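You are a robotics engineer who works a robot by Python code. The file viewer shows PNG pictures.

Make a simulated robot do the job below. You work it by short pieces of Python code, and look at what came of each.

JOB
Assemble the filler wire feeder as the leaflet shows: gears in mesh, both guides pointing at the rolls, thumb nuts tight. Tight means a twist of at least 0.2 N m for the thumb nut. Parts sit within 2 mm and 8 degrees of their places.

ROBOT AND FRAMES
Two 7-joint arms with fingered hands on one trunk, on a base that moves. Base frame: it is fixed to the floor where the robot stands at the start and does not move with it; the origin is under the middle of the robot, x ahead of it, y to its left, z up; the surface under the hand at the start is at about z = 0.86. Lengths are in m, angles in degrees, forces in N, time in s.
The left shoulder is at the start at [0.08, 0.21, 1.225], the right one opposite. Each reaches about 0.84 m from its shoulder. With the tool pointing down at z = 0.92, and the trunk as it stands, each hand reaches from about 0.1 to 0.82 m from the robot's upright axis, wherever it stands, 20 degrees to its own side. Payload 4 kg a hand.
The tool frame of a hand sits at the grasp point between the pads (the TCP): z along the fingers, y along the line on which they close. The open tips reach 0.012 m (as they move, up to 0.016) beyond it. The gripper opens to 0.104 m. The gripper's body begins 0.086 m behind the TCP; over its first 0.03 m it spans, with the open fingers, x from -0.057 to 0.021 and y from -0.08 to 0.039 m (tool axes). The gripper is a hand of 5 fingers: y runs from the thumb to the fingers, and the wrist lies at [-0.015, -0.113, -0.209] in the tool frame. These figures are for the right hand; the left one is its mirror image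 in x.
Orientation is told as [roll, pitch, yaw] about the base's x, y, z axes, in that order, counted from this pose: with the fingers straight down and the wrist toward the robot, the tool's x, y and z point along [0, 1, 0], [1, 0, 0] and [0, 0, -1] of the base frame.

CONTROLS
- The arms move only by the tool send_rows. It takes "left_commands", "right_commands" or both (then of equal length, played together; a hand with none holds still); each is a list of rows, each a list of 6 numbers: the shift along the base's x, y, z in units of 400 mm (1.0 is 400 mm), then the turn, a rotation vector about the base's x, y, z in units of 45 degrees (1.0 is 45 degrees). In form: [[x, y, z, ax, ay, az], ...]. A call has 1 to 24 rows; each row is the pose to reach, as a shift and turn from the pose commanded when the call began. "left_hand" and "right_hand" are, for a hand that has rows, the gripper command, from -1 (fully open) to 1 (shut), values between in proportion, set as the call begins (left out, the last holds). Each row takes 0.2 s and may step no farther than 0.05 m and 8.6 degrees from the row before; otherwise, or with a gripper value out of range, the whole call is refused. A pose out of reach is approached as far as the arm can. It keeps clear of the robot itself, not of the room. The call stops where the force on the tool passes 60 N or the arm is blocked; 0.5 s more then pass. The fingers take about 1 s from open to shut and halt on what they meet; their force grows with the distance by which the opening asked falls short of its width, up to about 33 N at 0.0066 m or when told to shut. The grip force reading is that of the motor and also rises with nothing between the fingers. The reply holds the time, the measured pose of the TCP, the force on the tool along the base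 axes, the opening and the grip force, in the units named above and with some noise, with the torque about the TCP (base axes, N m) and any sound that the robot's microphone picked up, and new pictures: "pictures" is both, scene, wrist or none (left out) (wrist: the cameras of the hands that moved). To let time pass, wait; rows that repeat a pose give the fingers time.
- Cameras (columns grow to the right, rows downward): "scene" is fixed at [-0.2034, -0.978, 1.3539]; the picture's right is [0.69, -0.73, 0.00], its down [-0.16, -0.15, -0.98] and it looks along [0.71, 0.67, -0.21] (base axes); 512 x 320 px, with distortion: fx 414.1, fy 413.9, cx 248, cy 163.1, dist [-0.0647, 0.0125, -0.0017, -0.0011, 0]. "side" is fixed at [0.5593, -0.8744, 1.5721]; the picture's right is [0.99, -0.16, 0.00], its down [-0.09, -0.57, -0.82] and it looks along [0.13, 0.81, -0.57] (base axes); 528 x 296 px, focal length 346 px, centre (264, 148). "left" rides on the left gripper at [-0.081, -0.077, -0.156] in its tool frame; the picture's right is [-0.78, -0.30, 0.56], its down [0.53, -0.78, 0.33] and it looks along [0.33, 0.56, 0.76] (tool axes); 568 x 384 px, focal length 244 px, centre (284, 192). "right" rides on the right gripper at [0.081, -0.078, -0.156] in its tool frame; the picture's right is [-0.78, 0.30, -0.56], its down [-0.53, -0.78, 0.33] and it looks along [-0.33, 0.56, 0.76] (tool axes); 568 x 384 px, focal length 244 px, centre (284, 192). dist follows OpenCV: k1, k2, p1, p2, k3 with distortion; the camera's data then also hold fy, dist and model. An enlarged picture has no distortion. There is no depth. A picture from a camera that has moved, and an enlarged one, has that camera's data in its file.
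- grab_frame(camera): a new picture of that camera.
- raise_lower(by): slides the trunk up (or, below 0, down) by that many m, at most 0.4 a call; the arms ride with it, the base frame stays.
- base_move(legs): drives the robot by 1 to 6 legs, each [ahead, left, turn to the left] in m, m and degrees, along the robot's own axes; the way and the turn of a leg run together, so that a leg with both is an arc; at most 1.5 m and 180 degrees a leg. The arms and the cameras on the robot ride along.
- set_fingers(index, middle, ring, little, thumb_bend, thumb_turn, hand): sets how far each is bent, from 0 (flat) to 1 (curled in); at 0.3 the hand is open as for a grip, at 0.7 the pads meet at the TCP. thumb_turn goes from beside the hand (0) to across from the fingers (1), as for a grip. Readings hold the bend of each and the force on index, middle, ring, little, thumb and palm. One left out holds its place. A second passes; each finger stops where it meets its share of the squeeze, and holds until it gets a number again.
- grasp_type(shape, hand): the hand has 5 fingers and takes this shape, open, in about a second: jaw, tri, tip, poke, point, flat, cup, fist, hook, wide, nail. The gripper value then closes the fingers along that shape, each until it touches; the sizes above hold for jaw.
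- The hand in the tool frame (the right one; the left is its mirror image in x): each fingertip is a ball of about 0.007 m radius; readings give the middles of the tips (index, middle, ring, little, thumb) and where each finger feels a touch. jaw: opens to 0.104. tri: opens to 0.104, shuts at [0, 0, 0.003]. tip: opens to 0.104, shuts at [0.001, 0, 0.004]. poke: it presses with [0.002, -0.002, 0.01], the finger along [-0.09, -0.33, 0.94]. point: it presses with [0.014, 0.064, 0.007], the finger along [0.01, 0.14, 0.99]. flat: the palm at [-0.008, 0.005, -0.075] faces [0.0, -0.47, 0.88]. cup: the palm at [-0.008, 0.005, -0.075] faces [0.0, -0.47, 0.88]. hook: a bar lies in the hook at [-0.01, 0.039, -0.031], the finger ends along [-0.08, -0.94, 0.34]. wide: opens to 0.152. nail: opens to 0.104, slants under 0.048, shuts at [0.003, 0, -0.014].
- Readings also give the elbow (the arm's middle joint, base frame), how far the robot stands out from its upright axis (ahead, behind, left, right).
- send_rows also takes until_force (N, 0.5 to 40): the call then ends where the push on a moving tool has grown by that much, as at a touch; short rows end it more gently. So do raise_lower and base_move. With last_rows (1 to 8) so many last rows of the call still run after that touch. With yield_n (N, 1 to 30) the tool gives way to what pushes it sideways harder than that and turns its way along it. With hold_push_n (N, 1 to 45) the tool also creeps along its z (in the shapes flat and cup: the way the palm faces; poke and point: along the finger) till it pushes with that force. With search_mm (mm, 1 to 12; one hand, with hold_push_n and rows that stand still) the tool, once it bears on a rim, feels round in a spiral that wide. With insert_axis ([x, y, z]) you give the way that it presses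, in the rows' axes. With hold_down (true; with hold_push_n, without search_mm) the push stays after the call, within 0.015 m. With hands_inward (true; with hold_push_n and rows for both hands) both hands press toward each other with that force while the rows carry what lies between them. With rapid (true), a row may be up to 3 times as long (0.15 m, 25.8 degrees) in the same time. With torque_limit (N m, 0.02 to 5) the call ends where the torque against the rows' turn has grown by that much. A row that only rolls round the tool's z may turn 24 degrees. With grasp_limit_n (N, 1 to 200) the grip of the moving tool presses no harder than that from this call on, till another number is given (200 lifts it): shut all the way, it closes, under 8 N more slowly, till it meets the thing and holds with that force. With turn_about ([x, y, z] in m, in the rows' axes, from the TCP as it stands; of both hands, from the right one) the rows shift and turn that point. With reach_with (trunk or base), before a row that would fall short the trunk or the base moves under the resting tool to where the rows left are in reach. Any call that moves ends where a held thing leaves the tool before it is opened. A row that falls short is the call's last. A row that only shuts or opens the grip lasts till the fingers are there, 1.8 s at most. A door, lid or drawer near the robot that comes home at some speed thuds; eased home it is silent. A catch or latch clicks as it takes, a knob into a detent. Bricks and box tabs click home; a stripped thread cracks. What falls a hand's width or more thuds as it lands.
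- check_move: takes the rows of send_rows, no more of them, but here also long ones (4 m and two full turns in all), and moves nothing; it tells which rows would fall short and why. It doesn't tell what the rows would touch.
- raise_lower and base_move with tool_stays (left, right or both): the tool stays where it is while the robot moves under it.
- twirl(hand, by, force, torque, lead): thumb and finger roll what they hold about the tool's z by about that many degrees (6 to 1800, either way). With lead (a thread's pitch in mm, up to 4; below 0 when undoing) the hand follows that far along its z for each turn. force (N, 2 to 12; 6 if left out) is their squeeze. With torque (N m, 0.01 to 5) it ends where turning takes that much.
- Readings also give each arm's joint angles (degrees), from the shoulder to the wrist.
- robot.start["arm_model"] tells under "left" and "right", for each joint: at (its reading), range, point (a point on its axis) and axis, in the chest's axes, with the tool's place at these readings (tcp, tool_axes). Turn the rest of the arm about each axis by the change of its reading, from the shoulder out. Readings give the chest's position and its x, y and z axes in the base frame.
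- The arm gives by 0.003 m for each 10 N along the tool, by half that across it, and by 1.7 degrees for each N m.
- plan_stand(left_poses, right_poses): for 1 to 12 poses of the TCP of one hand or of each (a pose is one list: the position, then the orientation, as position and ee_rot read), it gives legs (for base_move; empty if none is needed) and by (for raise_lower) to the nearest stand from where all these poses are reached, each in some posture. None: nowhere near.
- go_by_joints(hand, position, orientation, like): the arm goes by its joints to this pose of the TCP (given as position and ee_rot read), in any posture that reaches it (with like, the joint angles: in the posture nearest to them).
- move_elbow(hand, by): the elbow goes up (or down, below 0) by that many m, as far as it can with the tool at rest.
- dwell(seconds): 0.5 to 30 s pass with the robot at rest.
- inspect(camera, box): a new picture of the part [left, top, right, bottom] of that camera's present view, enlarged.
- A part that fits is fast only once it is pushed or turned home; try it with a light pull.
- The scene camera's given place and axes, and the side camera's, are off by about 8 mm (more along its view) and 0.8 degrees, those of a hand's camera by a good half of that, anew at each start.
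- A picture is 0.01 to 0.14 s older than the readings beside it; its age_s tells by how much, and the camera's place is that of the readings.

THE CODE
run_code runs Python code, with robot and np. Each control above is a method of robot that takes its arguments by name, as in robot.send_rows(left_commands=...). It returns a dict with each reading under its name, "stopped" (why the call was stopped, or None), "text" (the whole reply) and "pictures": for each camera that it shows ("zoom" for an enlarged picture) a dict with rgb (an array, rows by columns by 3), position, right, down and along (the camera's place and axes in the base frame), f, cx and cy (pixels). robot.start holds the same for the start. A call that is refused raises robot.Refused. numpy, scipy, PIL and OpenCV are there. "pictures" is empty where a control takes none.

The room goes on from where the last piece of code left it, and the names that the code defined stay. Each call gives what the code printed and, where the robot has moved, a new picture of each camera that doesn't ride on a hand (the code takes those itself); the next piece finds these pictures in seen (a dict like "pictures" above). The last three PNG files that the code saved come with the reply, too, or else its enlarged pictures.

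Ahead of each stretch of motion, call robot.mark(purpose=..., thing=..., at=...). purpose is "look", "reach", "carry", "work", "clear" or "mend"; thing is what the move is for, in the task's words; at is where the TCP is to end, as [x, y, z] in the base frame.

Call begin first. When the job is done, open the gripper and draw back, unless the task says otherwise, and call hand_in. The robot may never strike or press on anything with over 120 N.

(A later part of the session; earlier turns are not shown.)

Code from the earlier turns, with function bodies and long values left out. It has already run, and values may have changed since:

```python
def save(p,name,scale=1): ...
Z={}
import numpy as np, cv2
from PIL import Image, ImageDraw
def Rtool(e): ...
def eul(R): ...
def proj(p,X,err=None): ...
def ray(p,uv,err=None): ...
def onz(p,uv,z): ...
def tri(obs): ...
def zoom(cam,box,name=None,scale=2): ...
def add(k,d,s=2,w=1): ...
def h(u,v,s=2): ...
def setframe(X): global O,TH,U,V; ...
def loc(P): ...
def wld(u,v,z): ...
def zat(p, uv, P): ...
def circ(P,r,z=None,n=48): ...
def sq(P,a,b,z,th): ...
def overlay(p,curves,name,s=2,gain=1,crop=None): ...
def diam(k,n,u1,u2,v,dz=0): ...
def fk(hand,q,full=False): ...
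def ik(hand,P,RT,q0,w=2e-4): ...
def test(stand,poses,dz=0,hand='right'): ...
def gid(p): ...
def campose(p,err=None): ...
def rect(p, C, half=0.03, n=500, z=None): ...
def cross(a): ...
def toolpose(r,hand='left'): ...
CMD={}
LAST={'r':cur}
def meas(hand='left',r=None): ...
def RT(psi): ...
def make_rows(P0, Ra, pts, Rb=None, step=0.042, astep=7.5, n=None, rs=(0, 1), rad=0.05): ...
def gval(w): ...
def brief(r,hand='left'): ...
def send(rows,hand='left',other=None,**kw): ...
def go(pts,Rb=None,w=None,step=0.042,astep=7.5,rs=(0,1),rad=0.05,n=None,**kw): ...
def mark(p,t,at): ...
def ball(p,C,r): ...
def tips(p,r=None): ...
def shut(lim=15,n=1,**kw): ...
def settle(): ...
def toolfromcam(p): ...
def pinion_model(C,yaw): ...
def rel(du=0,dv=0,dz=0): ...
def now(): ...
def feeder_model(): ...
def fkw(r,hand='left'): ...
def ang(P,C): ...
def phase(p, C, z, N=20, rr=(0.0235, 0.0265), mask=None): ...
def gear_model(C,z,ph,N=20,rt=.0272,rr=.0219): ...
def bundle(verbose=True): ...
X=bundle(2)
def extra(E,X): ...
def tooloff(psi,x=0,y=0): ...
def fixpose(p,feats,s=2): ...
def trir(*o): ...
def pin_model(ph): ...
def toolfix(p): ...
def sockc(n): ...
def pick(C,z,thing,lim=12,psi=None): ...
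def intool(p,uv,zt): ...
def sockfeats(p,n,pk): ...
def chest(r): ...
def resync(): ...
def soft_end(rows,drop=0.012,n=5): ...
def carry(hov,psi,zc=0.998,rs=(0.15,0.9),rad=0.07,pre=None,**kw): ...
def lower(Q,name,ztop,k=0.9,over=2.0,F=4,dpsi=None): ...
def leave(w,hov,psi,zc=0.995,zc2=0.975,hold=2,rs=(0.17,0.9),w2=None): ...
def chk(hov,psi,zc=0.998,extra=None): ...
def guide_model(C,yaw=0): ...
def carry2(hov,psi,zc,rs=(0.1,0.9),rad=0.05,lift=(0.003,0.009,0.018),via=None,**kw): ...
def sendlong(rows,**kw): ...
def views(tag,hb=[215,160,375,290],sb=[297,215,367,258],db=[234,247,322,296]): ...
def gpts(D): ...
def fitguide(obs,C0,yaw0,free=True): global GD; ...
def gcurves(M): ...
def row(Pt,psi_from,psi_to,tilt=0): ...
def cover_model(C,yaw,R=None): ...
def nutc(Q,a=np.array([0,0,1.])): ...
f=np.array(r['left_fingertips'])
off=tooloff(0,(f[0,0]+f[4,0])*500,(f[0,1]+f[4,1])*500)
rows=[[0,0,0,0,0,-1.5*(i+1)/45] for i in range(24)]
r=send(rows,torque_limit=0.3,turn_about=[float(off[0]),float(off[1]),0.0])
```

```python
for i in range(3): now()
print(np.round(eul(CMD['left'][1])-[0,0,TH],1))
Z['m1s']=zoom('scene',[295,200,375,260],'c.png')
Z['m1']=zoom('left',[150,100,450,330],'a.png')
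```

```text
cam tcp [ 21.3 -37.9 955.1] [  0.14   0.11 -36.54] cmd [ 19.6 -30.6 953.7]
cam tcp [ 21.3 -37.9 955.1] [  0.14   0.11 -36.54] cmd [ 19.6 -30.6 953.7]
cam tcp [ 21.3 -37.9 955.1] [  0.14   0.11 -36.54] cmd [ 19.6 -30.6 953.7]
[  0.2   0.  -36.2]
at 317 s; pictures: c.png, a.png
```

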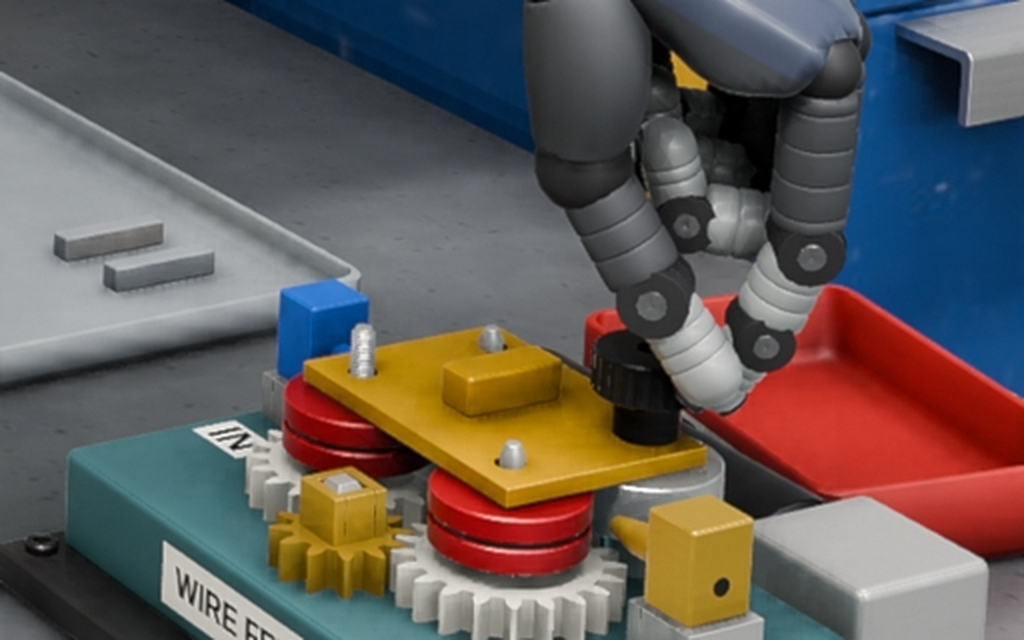

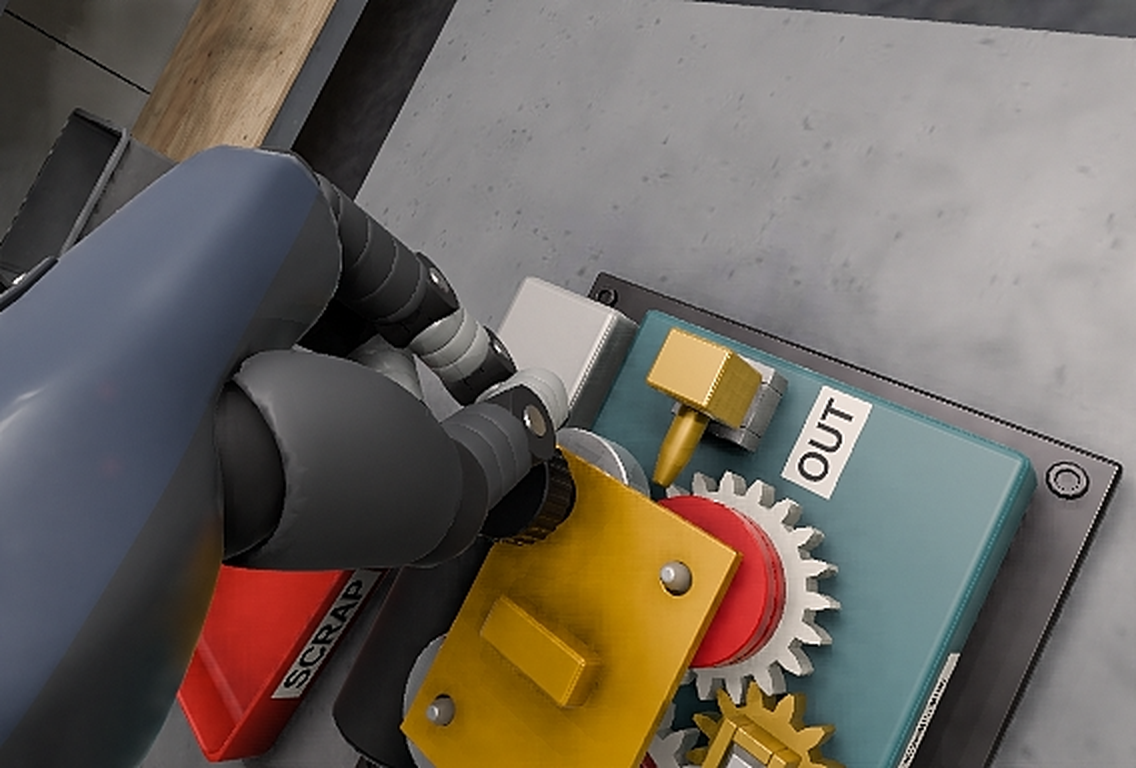

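```python
CMD['left']=(wld(0.0207,-0.0306,0.9537),RT(-36.2))
hov=wld(0.0200,-0.0305,0.976)
mark('mend','thumb nut',hov)
rows=make_rows(*CMD['left'],[rel(2,-8,2),rel(3,-10,19),hov],RT(20),step=0.006,astep=7.5,rs=(0.55,1),rad=0.006)
print(len(rows))
r=send(rows,left_hand=1.0,grasp_limit_n=3)
r=robot.grasp_type(shape='tri',hand='left'); LAST['r']=r; brief(r); print(r['left_fingertips'],r['left_bend'])
now()
views('m2',hb=[170,110,420,330],sb=[305,205,385,255],db=[245,240,345,296])
```

```text
13
t=318.8 stop=stopped in row 5 (left hand): the held thing left the tool; the commanded pose is now the measured one loc=[ 24.7 -39.9 964.9] rot=0.4,0.1,psi -36.2 F(u,v,z)=[-0.7  1.2  3.1] T=[0.0, -0.01, -0.01] w=0.003 gf=3.5 ff=[0.0, 0.0, 0.0, 0.1, 0.0, 0.0]
   > left joints allow a turn about the tool's z of: [90.0, -110.0]
   > stopped in row 5 (left hand): the held thing left the tool; the commanded pose is now the measured one
t=319.7 stop=None loc=[ 24.1 -39.9 961.5] rot=0.3,0.3,psi -36.2 F(u,v,z)=[ 0.1 -0.1  0.4] T=[-0.01, 0.0, -0.01] w=0.0961 gf=0.1 ff=[0.1, 0.0, 0.1, 0.0, 0.1, 0.1]
[[-0.0081, 0.0549, 0.0043], [0.0089, 0.0544, 0.0048], [0.0259, -0.0074, -0.057], [0.0362, -0.0076, -0.0644], [-0.0001, -0.0548, 0.0029]] [0.32, 0.33, 0.96, 0.98, 0.33, 0.98]
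cam tcp [ 24.6 -40.3 961.9] [  0.25   0.26 -36.14] cmd [ 24.7 -39.9 964.9]
at 321 s; pictures: scene, side, a.png, b.png, c.png
```

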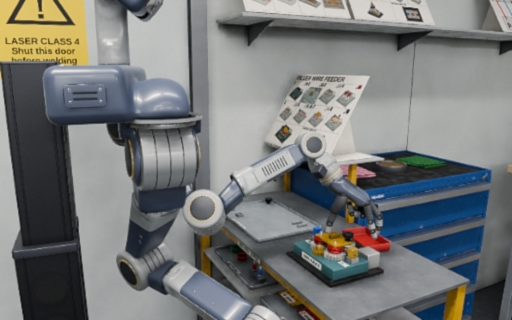

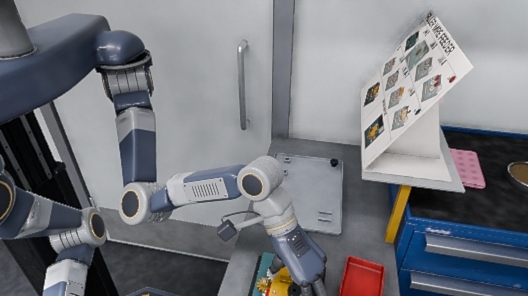

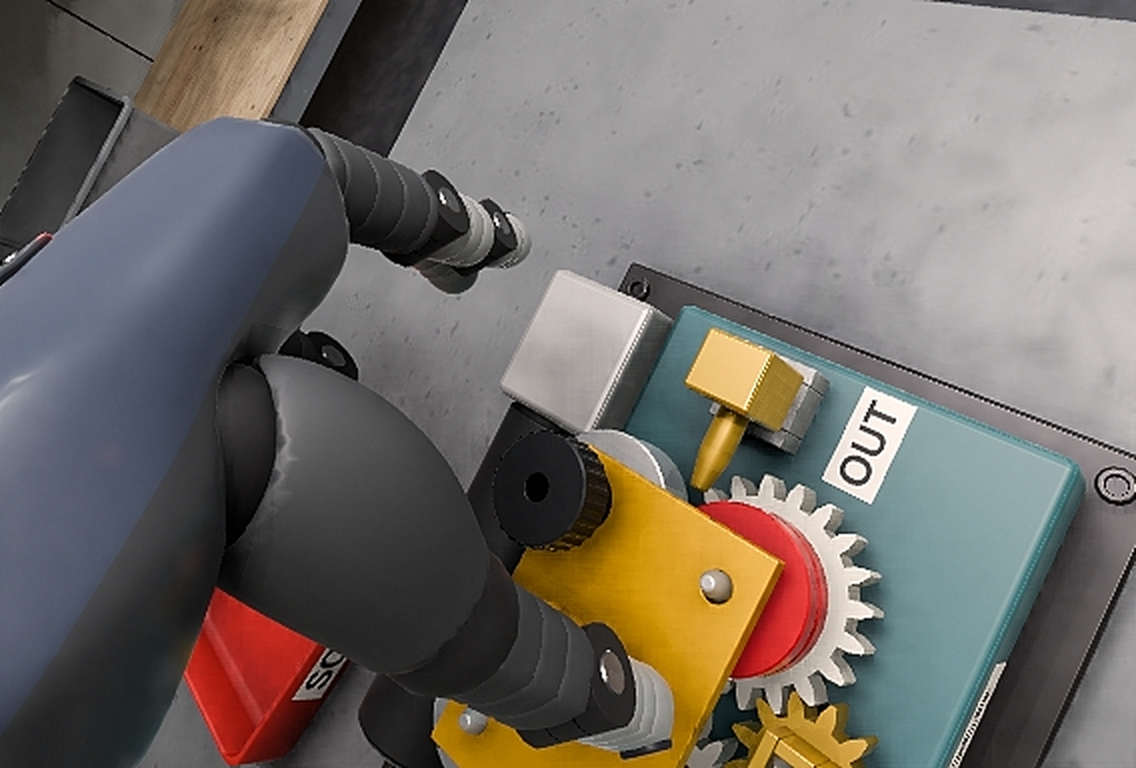

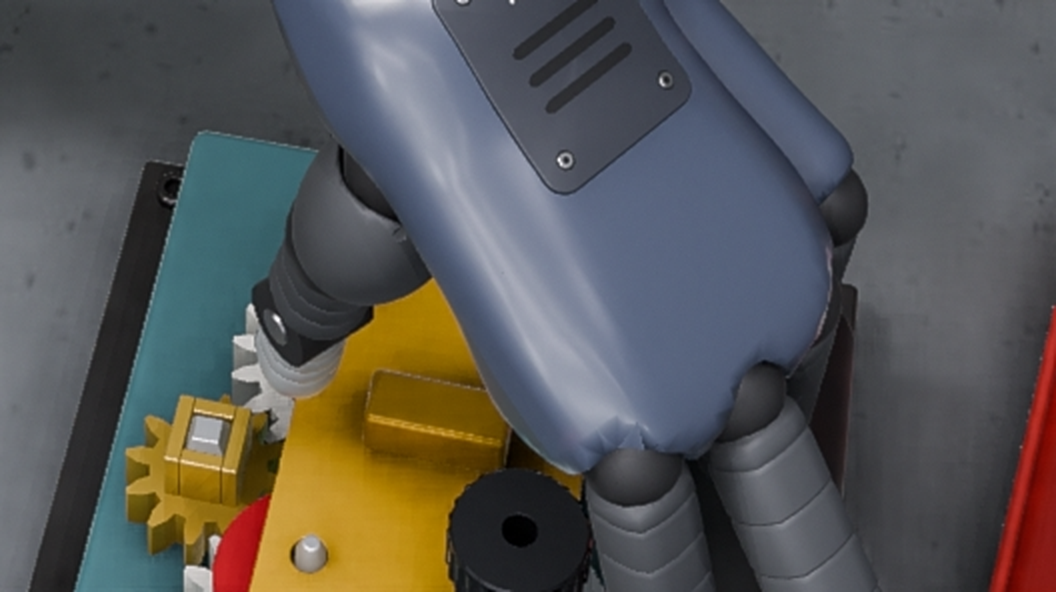

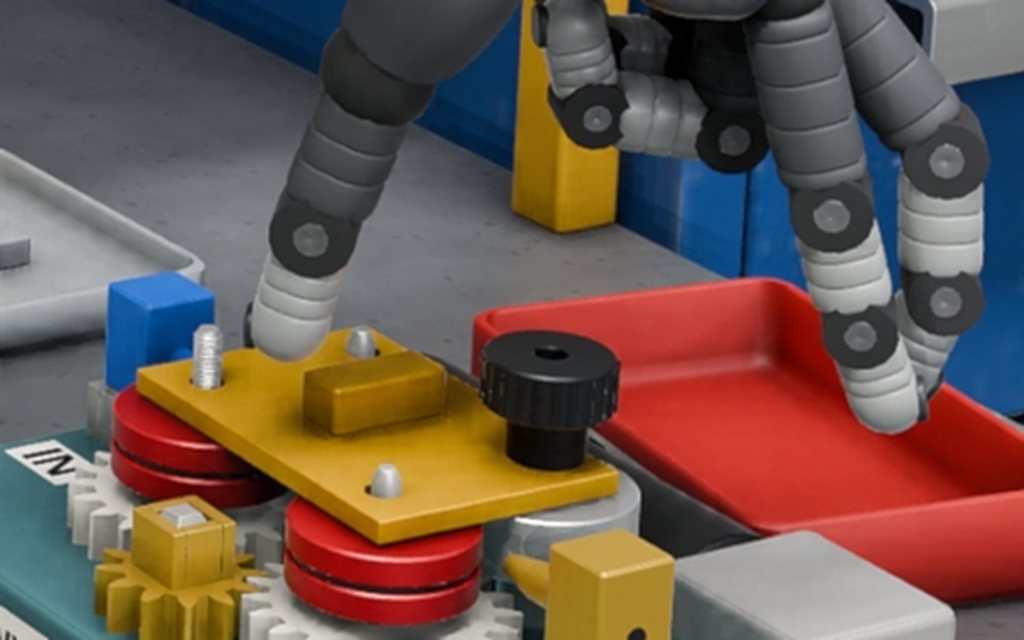

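```python
CMD['left']=(wld(0.0243,-0.0400,0.9617),RT(-36.2))
G=wld(0.0199,-0.0311,0.9542)
mark('reach','thumb nut',G)
rows=make_rows(*CMD['left'],[wld(0.0199,-0.0311,0.9625),G],RT(20),step=0.003,astep=8.0,rs=(0.05,0.7),rad=0.003)
print(len(rows))
r=send(rows,left_hand=gval(0.050),grasp_limit_n=200,until_force=6)
print(r['left_fingertips']); now()
views('m3',hb=[215,160,375,290],sb=[325,220,365,245],db=[270,262,326,296])
```

```text
12
t=324.2 stop=None loc=[ 18.1 -31.1 954.8] rot=0.3,0.1,psi 20.0 F(u,v,z)=[ 0.4 -0.6  0.5] T=[0.0, -0.02, 0.02] w=0.0492 gf=0.1 ff=[0.0, 0.0, 0.0, 0.0, 0.0, 0.0]
   > left joints allow a turn about the tool's z of: [150.0, -60.0]
[[-0.0102, 0.0314, 0.0043], [0.0084, 0.0324, 0.0044], [0.0246, -0.0064, -0.0543], [0.0356, -0.008, -0.0615], [0.0, -0.0335, 0.0025]]
cam tcp [ 18.7 -32.9 955.3] [ 0.34  0.18 20.09] cmd [ 19.9 -31.1 954.2]
at 324 s; pictures: scene, side, a.png, b.png, c.png
```

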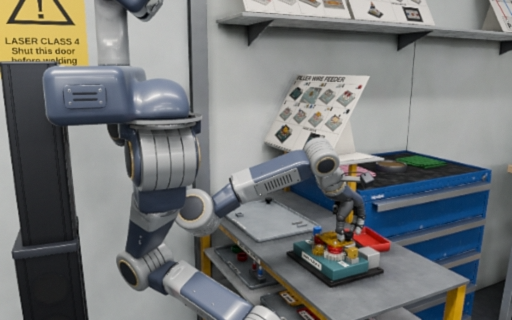

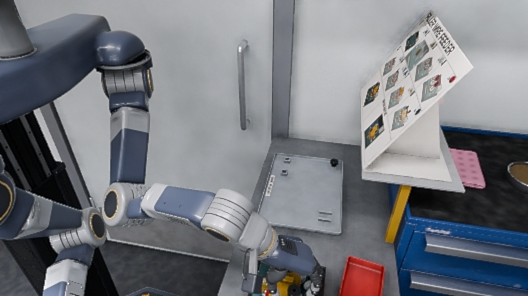

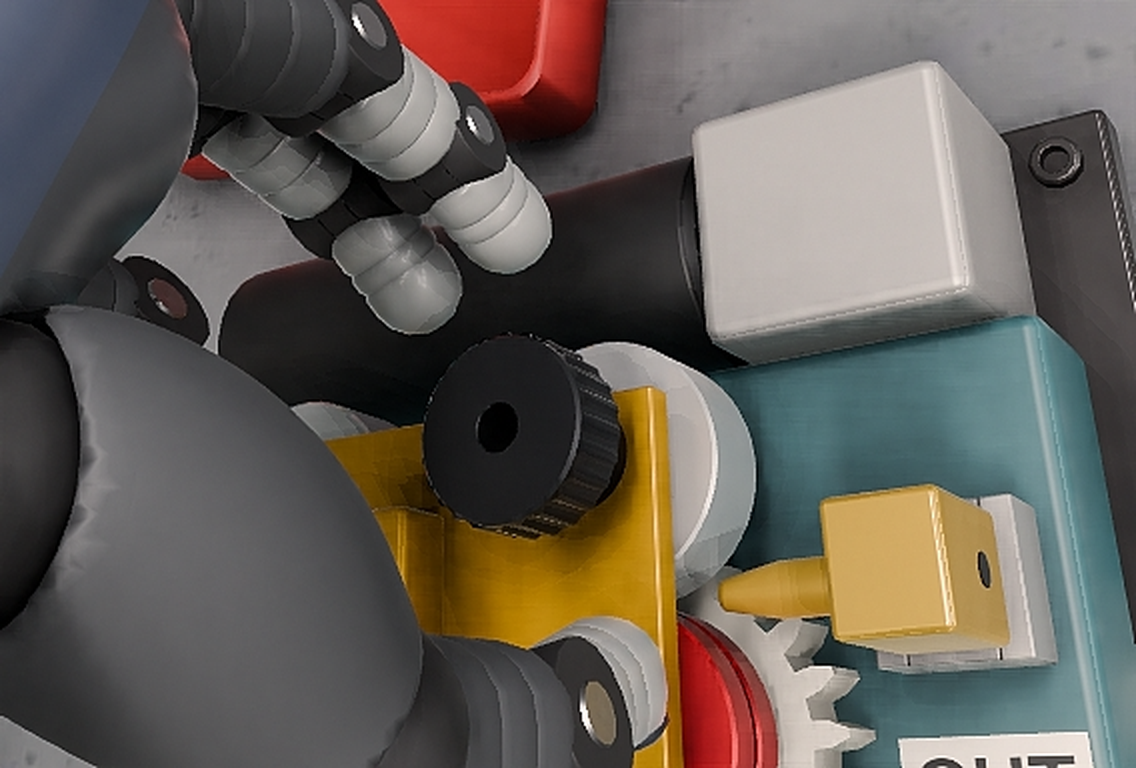

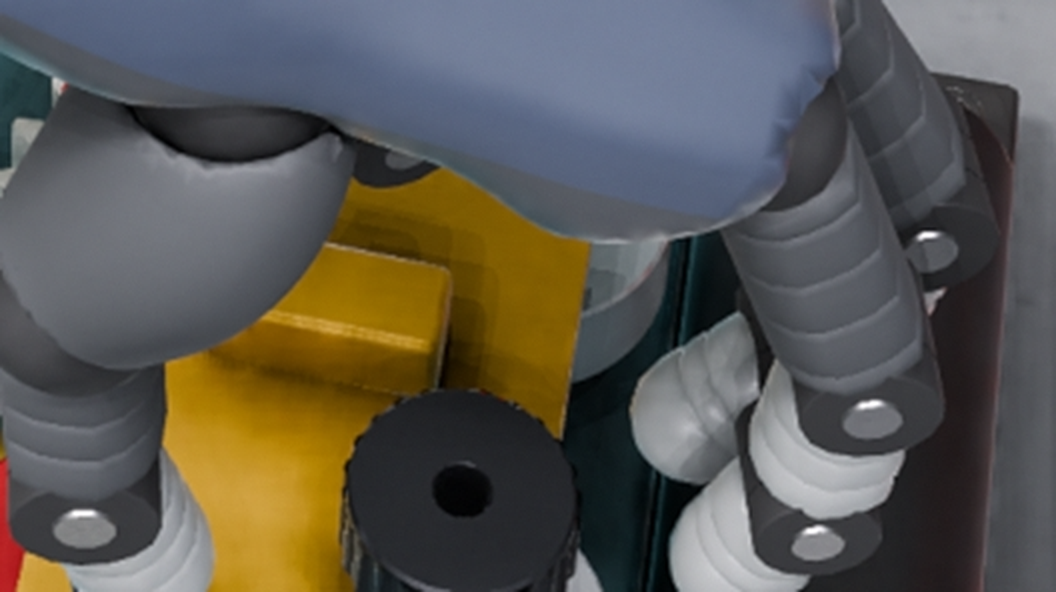

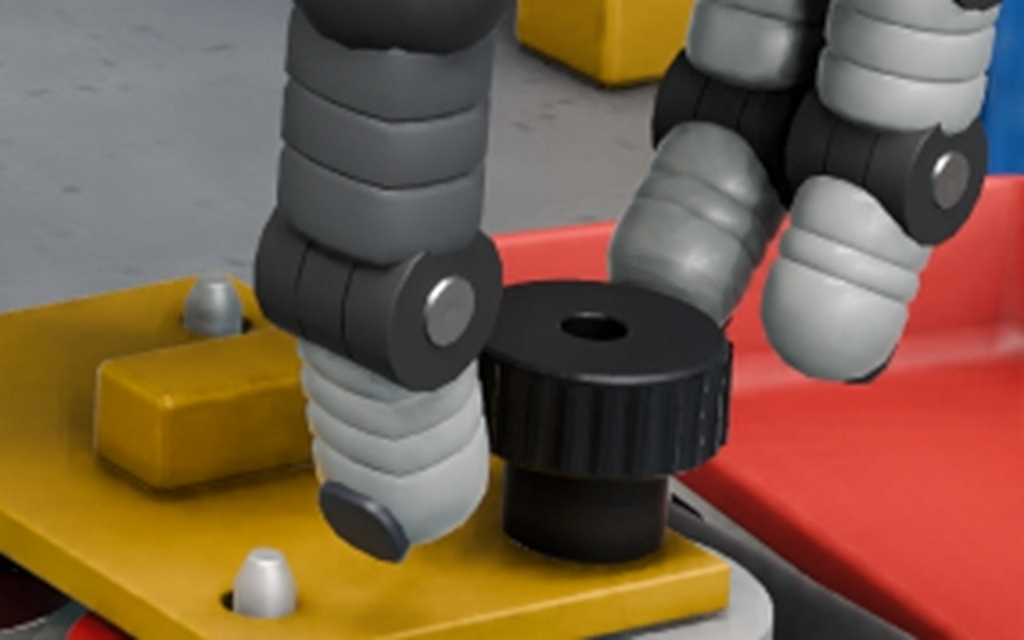

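```python
I=trir((Z['m3d'],(733,546)),(Z['m3s'],(830,315)))
M=trir((Z['m3d'],(692,420)),(Z['m3s'],(674,268)))
T=trir((Z['m3d'],(143,568)),(Z['m3s'],(415,475)))
Nn=wld(0.0198,-0.0301,0.9546); R=RT(20)
for n,p in (('I',I),('M',M),('T',T)): print(n,np.round(R.T@(p-Nn)*1000,1))
print('nut in tool now',np.round(intool(Z['m3'],(497,427),0.0003)*1000,1))
print('nut in tool, free hang',np.round(intool(Z['nA3'],(491,431),0.0003)*1000,1))
print('nut in tool, before slip',np.round(intool(Z['nA8'],(491,437),-0.001)*1000,1))
```

```text
tri [ 50.8 -28.2 949.8] [array([1.1, 2.7]), array([-2.6, -1.7])]
tri [ 44.2 -13.  950.1] [array([-0.1, -0.1]), array([0.1, 0.1])]
tri [-13.8 -45.  950.9] [array([0.3, 0.8]), array([-0.8, -0.6])]
I [-8.8 29.7  4.8]
M [ 7.7 28.8  4.5]
T [ -2.5 -36.7   3.7]
nut in tool now [0.1 2.1 0.3]
nut in tool, free hang [1.2 2.1 0.3]
nut in tool, before slip [ 0.8  0.7 -1. ]
at 324 s; pictures: none, as the robot has not moved
```

```python
mark('work','thumb nut',CMD['left'][0])
d=(tooloff(20,0,0.7)+[0,0,-0.0006])/0.4
r=send([[*map(float,d),0,0,0]]*6,left_hand=1.0,grasp_limit_n=26); print(r['left_fingertips'],r['left_touch'])
if r['left_finger forces'][0]>4 and r['left_finger forces'][1]>4:
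    rows=[[0,0,0,0,0,-1.5*(i+1)/45] for i in range(10)]
    r=send(rows,torque_limit=0.28); print(r['left_fingertips'],r['left_touch'])
views('m4',hb=[215,160,375,290],sb=[325,220,365,245],db=[270,262,326,296])
```

```text
t=327.0 stop=None loc=[ 18.9 -33.  953.9] rot=0.3,0.3,psi 19.9 F(u,v,z)=[-0.3 -2.6  0.3] T=[-0.04, -0.01, -0.04] w=0.0162 gf=26.1 ff=[11.8, 11.3, 0.1, 0.0, 22.7, 0.0]
   > left joints allow a turn about the tool's z of: [150.0, -60.0]
[[-0.0096, 0.0145, 0.005], [0.0101, 0.0179, 0.0035], [0.025, -0.006, -0.0648], [0.0354, -0.0066, -0.07], [-0.0005, -0.0138, 0.002]] [[-0.0055, 0.0123, 0.0034], [0.0081, 0.0137, 0.0025], None, None, [0.0, -0.0104, 0.0026]]
t=329.3 stop=None loc=[ 20.5 -30.2 955.5] rot=0.1,0.2,psi 5.1 F(u,v,z)=[-0.7 -2.2 -0.5] T=[-0.04, 0.01, 0.16] w=0.0161 gf=26.3 ff=[11.3, 12.4, 0.0, 0.0, 25.1, 0.1]
   > left joints allow a turn about the tool's z of: [140.0, -80.0]
[[-0.0091, 0.0146, 0.0042], [0.0086, 0.0169, 0.0032], [0.0252, -0.0036, -0.0652], [0.0372, -0.0056, -0.0701], [-0.0033, -0.0155, 0.0026]] [[-0.0075, 0.0109, 0.0035], [0.0081, 0.0127, 0.0031], None, None, [-0.002, -0.0111, 0.0034]]
at 329 s; pictures: scene, side, a.png, b.png, c.png
```

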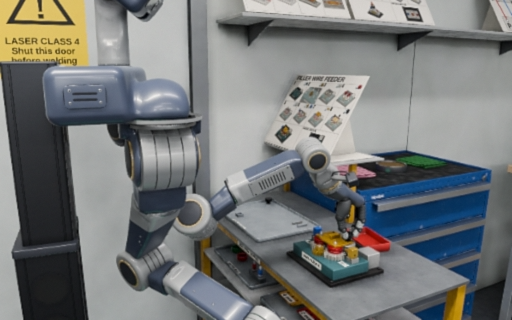

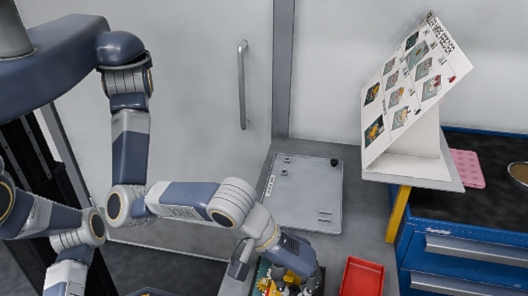

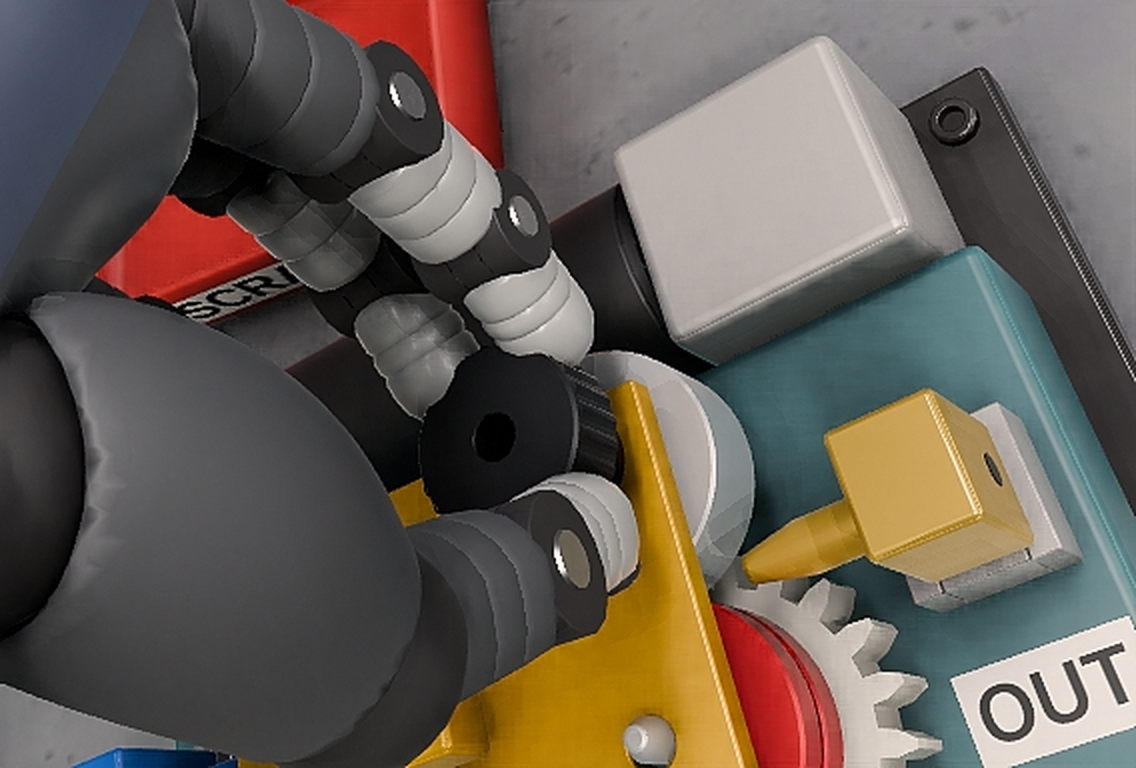

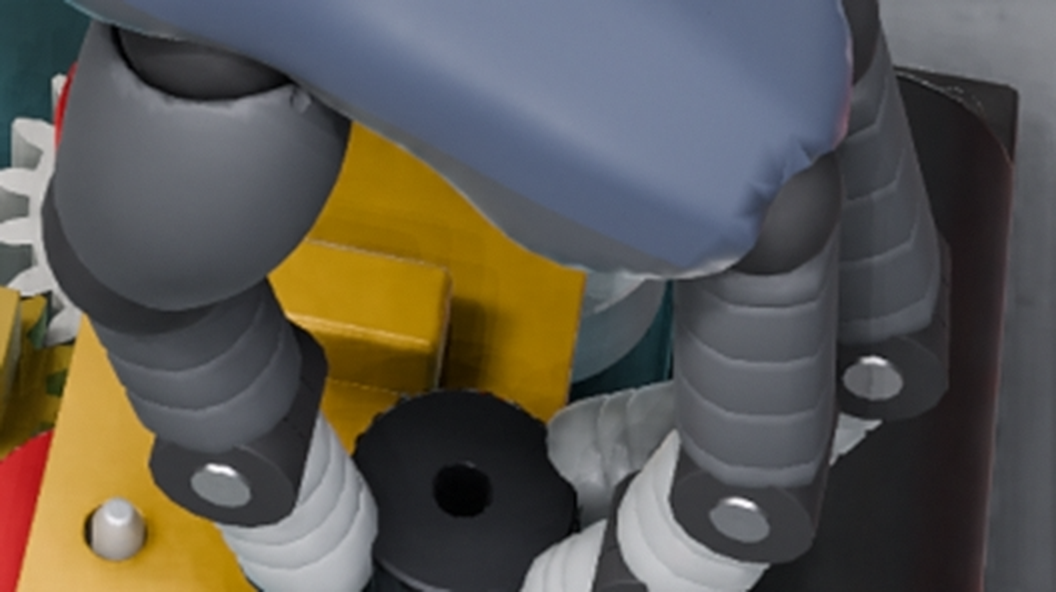

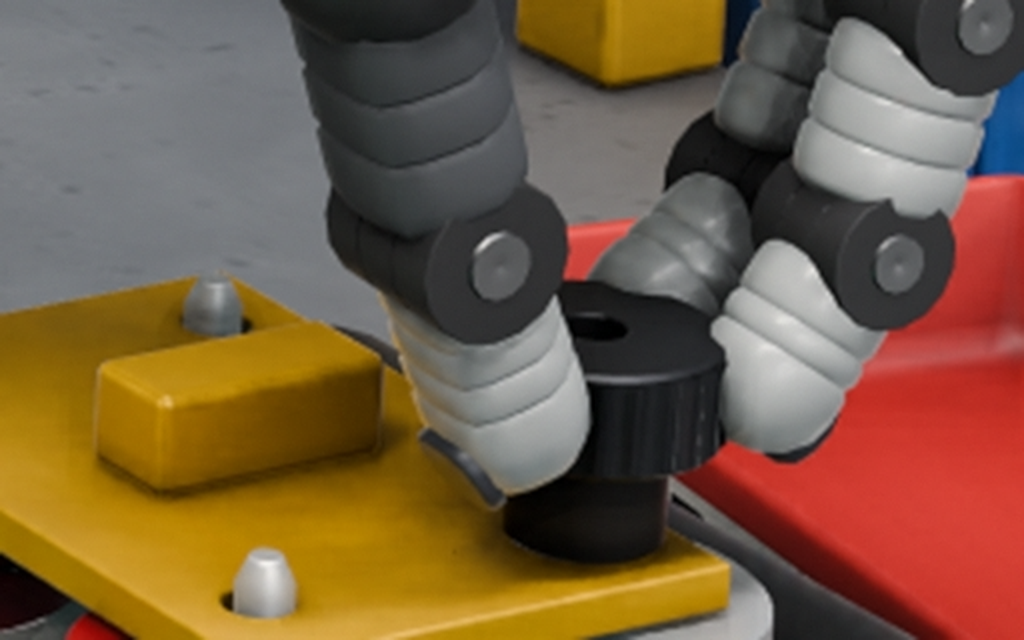

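```python
rows=[[0,0,0,0,0,-1.5*(i+1)/45] for i in range(7)]
r=send(rows,torque_limit=0.13); print(r['left_fingertips'],r['left_touch'])
views('m5',hb=[215,160,375,290],sb=[325,220,365,245],db=[270,262,326,296])
```

```text
t=331.0 stop=None loc=[ 20.2 -30.8 955.5] rot=0.4,0.1,psi -5.2 F(u,v,z)=[-1.9 -1.5  0.3] T=[-0.02, 0.0, 0.18] w=0.0161 gf=26.2 ff=[10.8, 14.6, 0.0, 0.1, 26.5, 0.0]
   > left joints allow a turn about the tool's z of: [130.0, -90.0]
[[-0.0107, 0.013, 0.0042], [0.0086, 0.0169, 0.0032], [0.0252, -0.0036, -0.0652], [0.0372, -0.0056, -0.0701], [-0.002, -0.0146, 0.0018]] [[-0.0069, 0.0104, 0.0041], [0.0076, 0.0126, 0.0037], None, None, [-0.0009, -0.0115, 0.0018]]
at 331 s; pictures: scene, side, a.png, b.png, c.png
```

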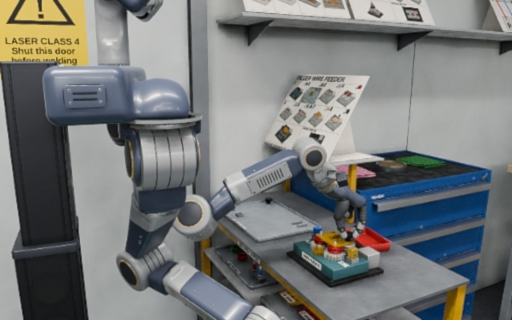

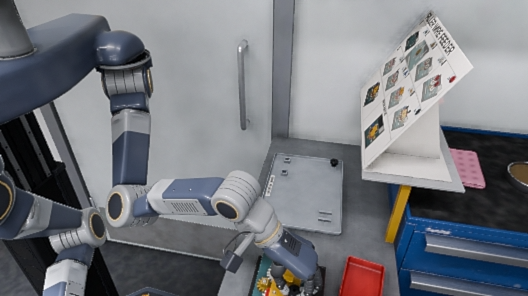

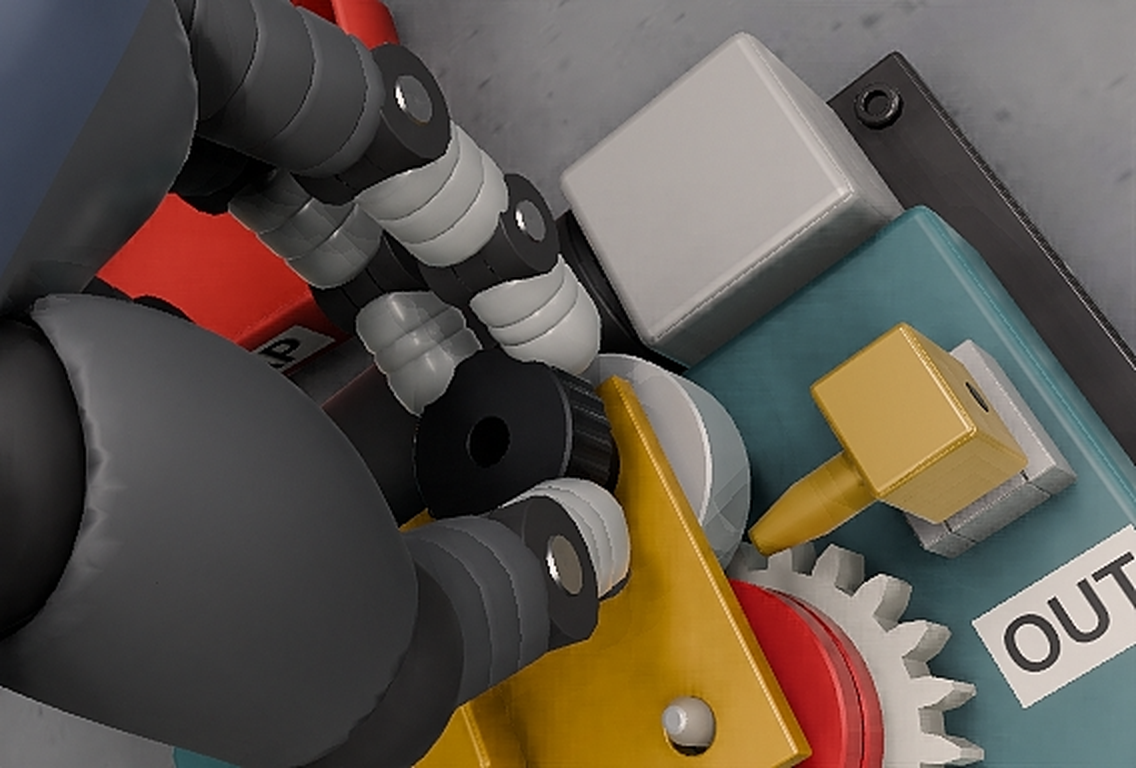

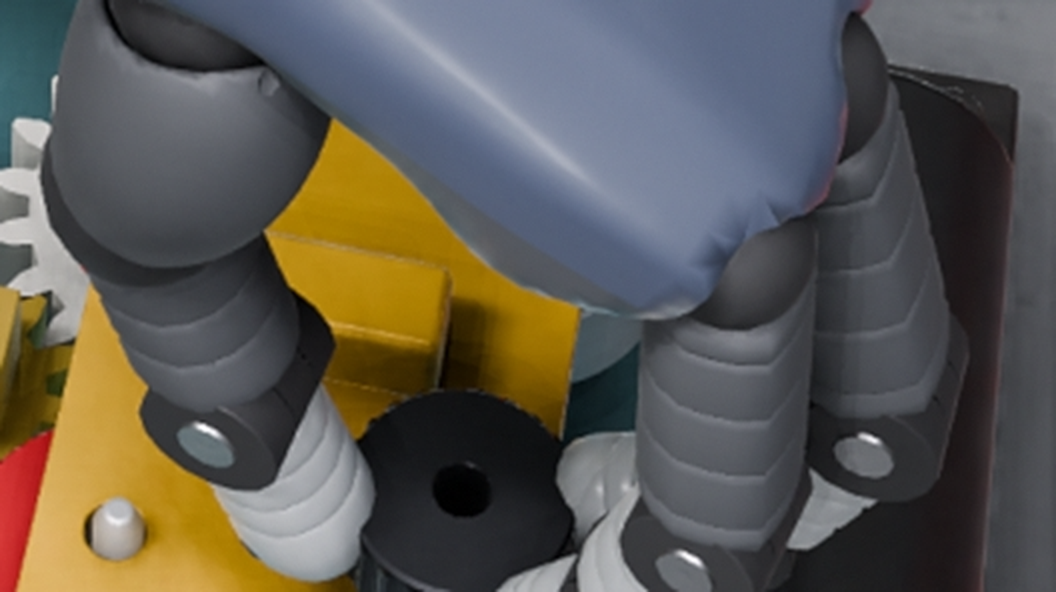

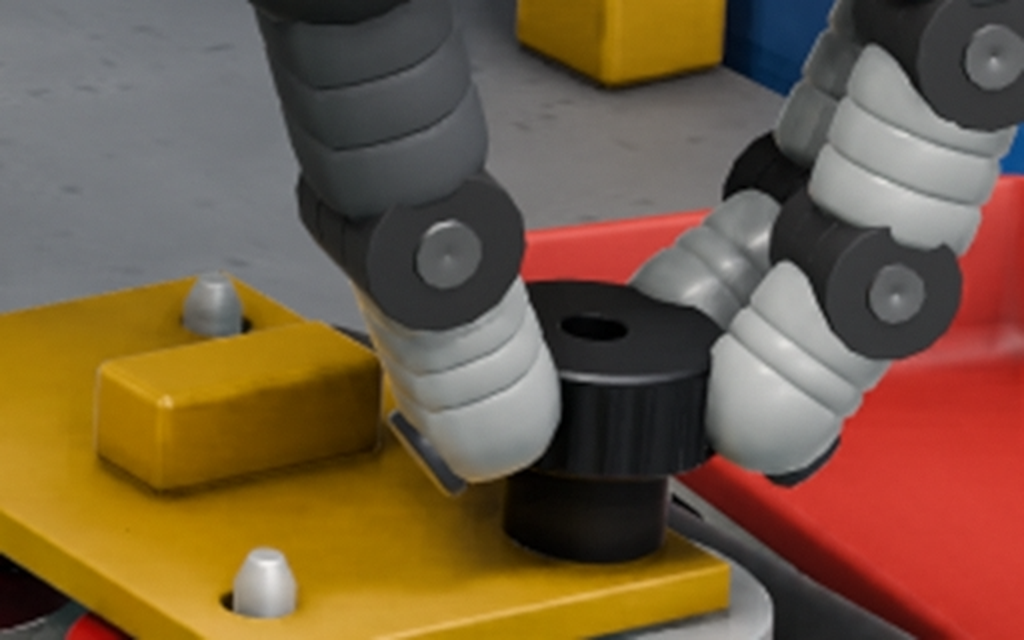

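```python
from scipy.ndimage import map_coordinates
def unwrap(p,C,ztop,a0,a1,r=0.013,n=900):
    A=np.radians(np.linspace(a0,a1,n)); zz=np.linspace(ztop+0.001,ztop-0.012,60)
    P=np.array([[C[0]+r*(np.cos(a)*U[0]+np.sin(a)*V[0]),C[1]+r*(np.cos(a)*U[1]+np.sin(a)*V[1]),z] for z in zz for a in A])
    q=proj(p,P); g=p['rgb'].astype(float).mean(2)
    return map_coordinates(g,[q[:,1],q[:,0]],order=1).reshape(60,n)
ims=[]
for k in ('nA8s','m3s','m4s','m5s'): ims+= [np.clip(unwrap(Z[k],Nn,0.9546,-170,-50)*4,0,255),np.full((4,900),255)]
for k,uv in (('nA8',(491,437)),('m3',(497,427)),('m4',(493,437)),('m5',(488,441))):
    C=onz(Z[k],h(*uv),0.9546); ims+= [np.clip(unwrap(Z[k],C,0.9546,-170,-50)*4,0,255),np.full((4,900),255)]
Image.fromarray(np.vstack(ims).astype(np.uint8)).save('a.png')
```

```text
at 331 s; pictures: a.png
```

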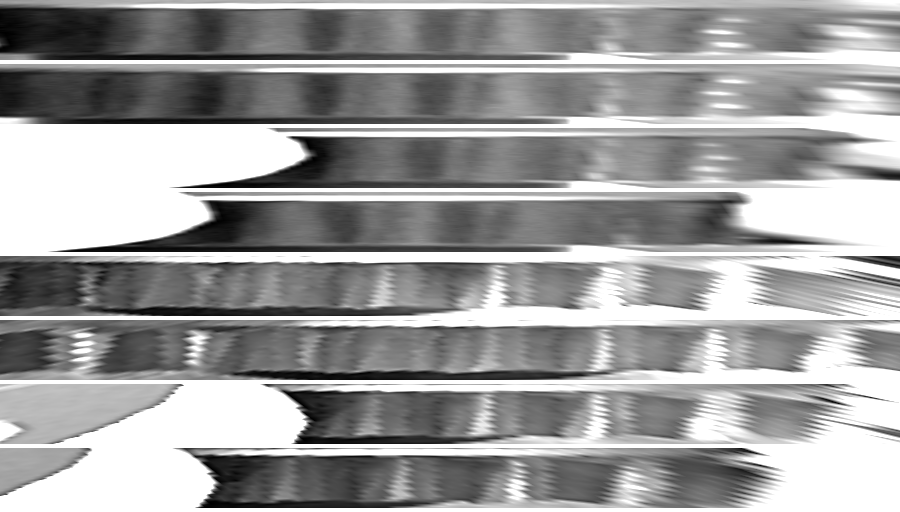

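```python
rows=[[0,0,0,0,0,-2.5*(i+1)/45] for i in range(22)]
r=send(rows,torque_limit=0.11); print(r['left_fingertips'],r['left_touch'])
views('m6',hb=[215,160,375,290],sb=[325,220,365,245],db=[270,262,326,296])
```

```text
t=335.9 stop=stopped in row 14 (left hand): the torque grew by the amount asked; the commanded pose is now the measured one loc=[ 17.3 -32.4 954.9] rot=0.1,0.4,psi -37.0 F(u,v,z)=[-3.6 -0.7  1. ] T=[-0.01, -0.01, 0.27] w=0.0158 gf=26.1 ff=[8.8, 16.5, 0.1, 0.0, 29.2, 0.0]
   > left joints allow a turn about the tool's z of: [90.0, -120.0]
   > stopped in row 14 (left hand): the torque grew by the amount asked; the commanded pose is now the measured one
[[-0.0087, 0.0131, 0.0032], [0.0086, 0.0169, 0.0032], [0.0252, -0.0036, -0.0652], [0.0372, -0.0056, -0.0701], [0.0, -0.0153, 0.0023]] [[-0.0058, 0.0086, 0.0037], [0.0071, 0.0142, 0.0028], None, None, [0.0021, -0.0109, 0.0014]]
at 336 s; pictures: scene, side, a.png, b.png, c.png
```

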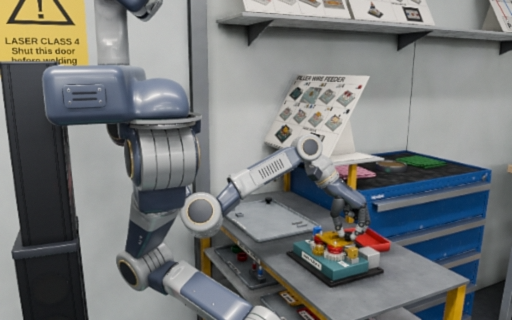

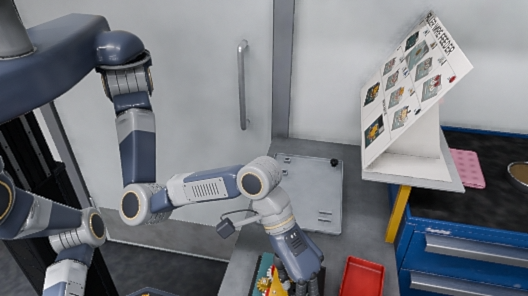

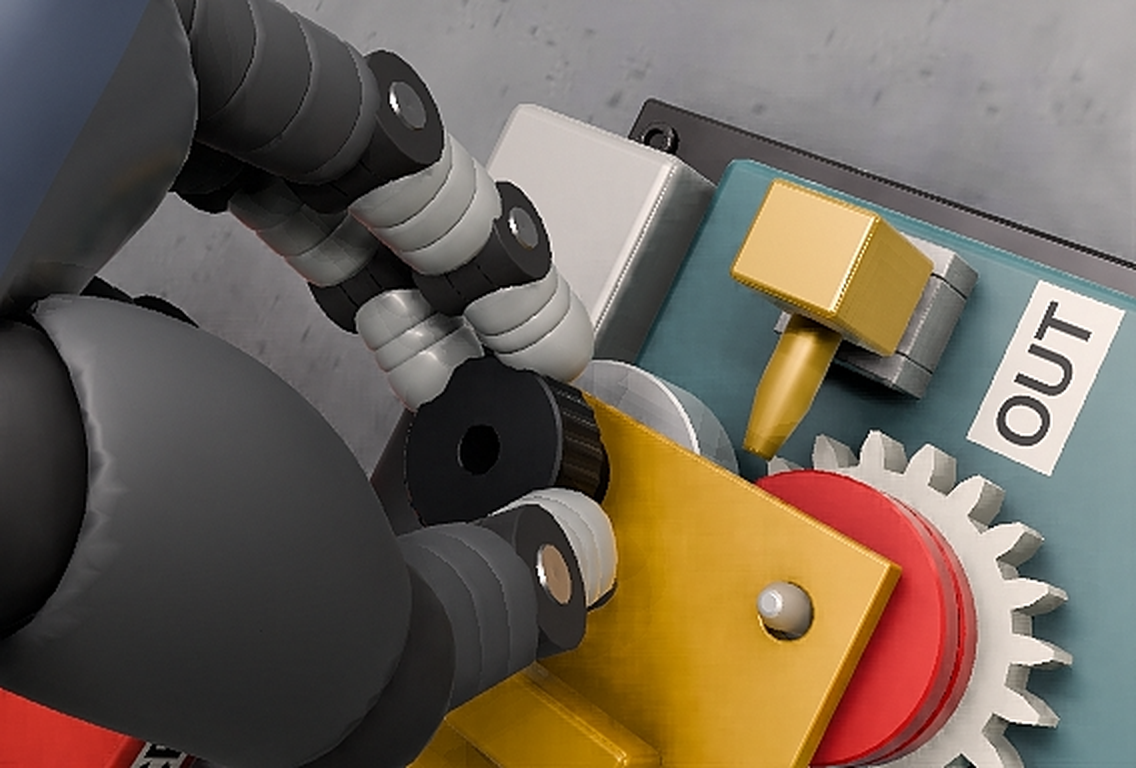

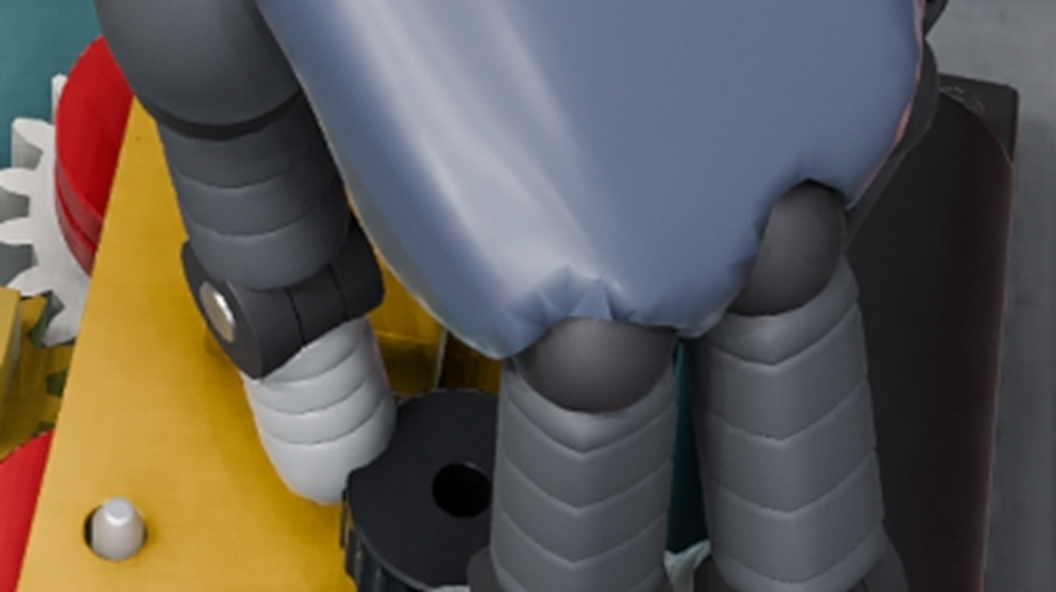

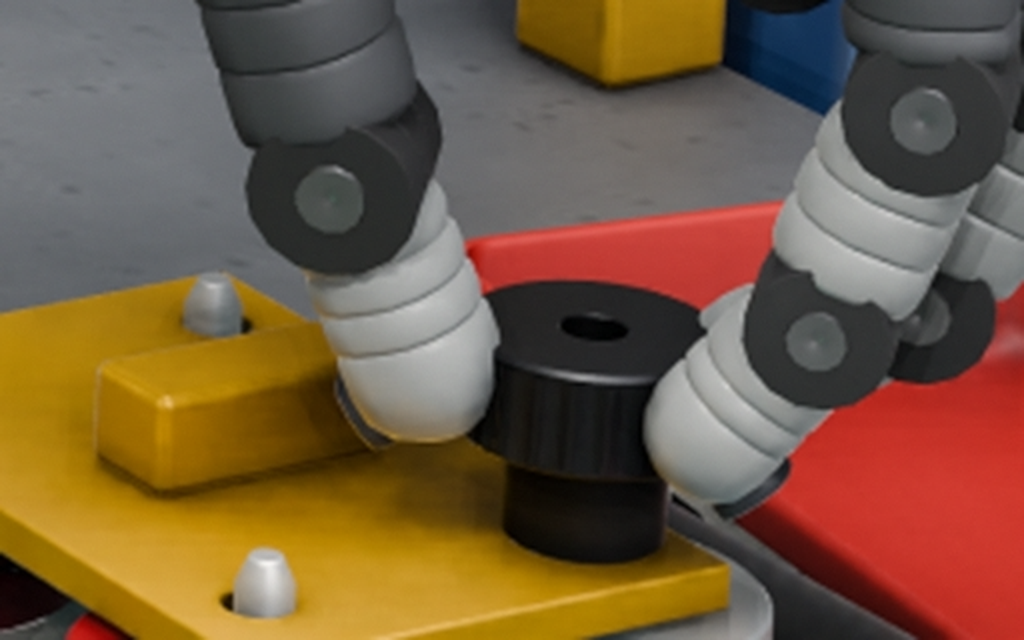

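```python
CMD['left']=(wld(0.0180,-0.0320,0.9549),RT(-37.0))
hov=np.r_[X['nutB'][:2],0.902]+0.0008*U
P=CMD['left'][0]+[0,0,0.028]
rows2=soft_end(make_rows(P,RT(-37),[wld(0.028,0.06,0.990),[hov[0],hov[1],0.955],hov+[0,0,0.010]],RT(0),rs=(0.0,0.6),rad=0.055,step=0.045,astep=8.3),0.010,4)
chkrows=[list(np.array(x)+[0,0,0.028/0.4,0,0,0]) for x in rows2]
t=robot.check_move(left_commands=[list(map(float,x)) for x in chkrows[:24]])['text'].split('\n')[0]; print(len(rows2),t)
assert 'every row is in reach' in t
mark('clear','thumb nut',P)
r=send([[0.]*6]*2+[[0,0,z/400,0,0,0] for z in (4,13,23,28)],left_hand=gval(0.046))
assert r['stopped'] is None
mark('reach','thumb nut',hov)
r=robot.grasp_type(shape='tip',hand='left')
r=sendlong(rows2,left_hand=gval(0.040))
now(); print(r['left_fingertips'])
views('nB',hb=[215,160,375,290],sb=[240,175,308,218],db=[290,135,378,191])
```

```text
19 every row is in reach
t=338.2 stop=None loc=[ 17.  -32.2 982. ] rot=0.3,0.4,psi -37.4 F(u,v,z)=[0.2 0.7 0.4] T=[-0.03, 0.01, 0.02] w=0.0467 gf=0.0 ff=[0.0, 0.0, 0.1, 0.0, 0.1, 0.1]
   > left joints allow a turn about the tool's z of: [100.0, -120.0]
t=343.8 stop=None loc=[ 82.4 502.4 901.7] rot=0.0,0.1,psi -0.4 F(u,v,z)=[-1.3 -0.1  0.1] T=[-0.01, -0.01, -0.01] w=0.0405 gf=0.1 ff=[0.0, 0.1, 0.0, 0.0, 0.1, 0.1]
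   > left joints allow a turn about the tool's z of: [60.0, -120.0]
cam tcp [ 81.5 501.9 901.2] [-0.01  0.15 -0.43] cmd [ 82.6 503.  902. ]
[[-0.0001, 0.0283, 0.0042], [0.0094, -0.0041, -0.0473], [0.0254, -0.0074, -0.0554], [0.0361, -0.0071, -0.0623], [0.0003, -0.0279, 0.0038]]
at 344 s; pictures: scene, side, a.png, b.png, c.png
```

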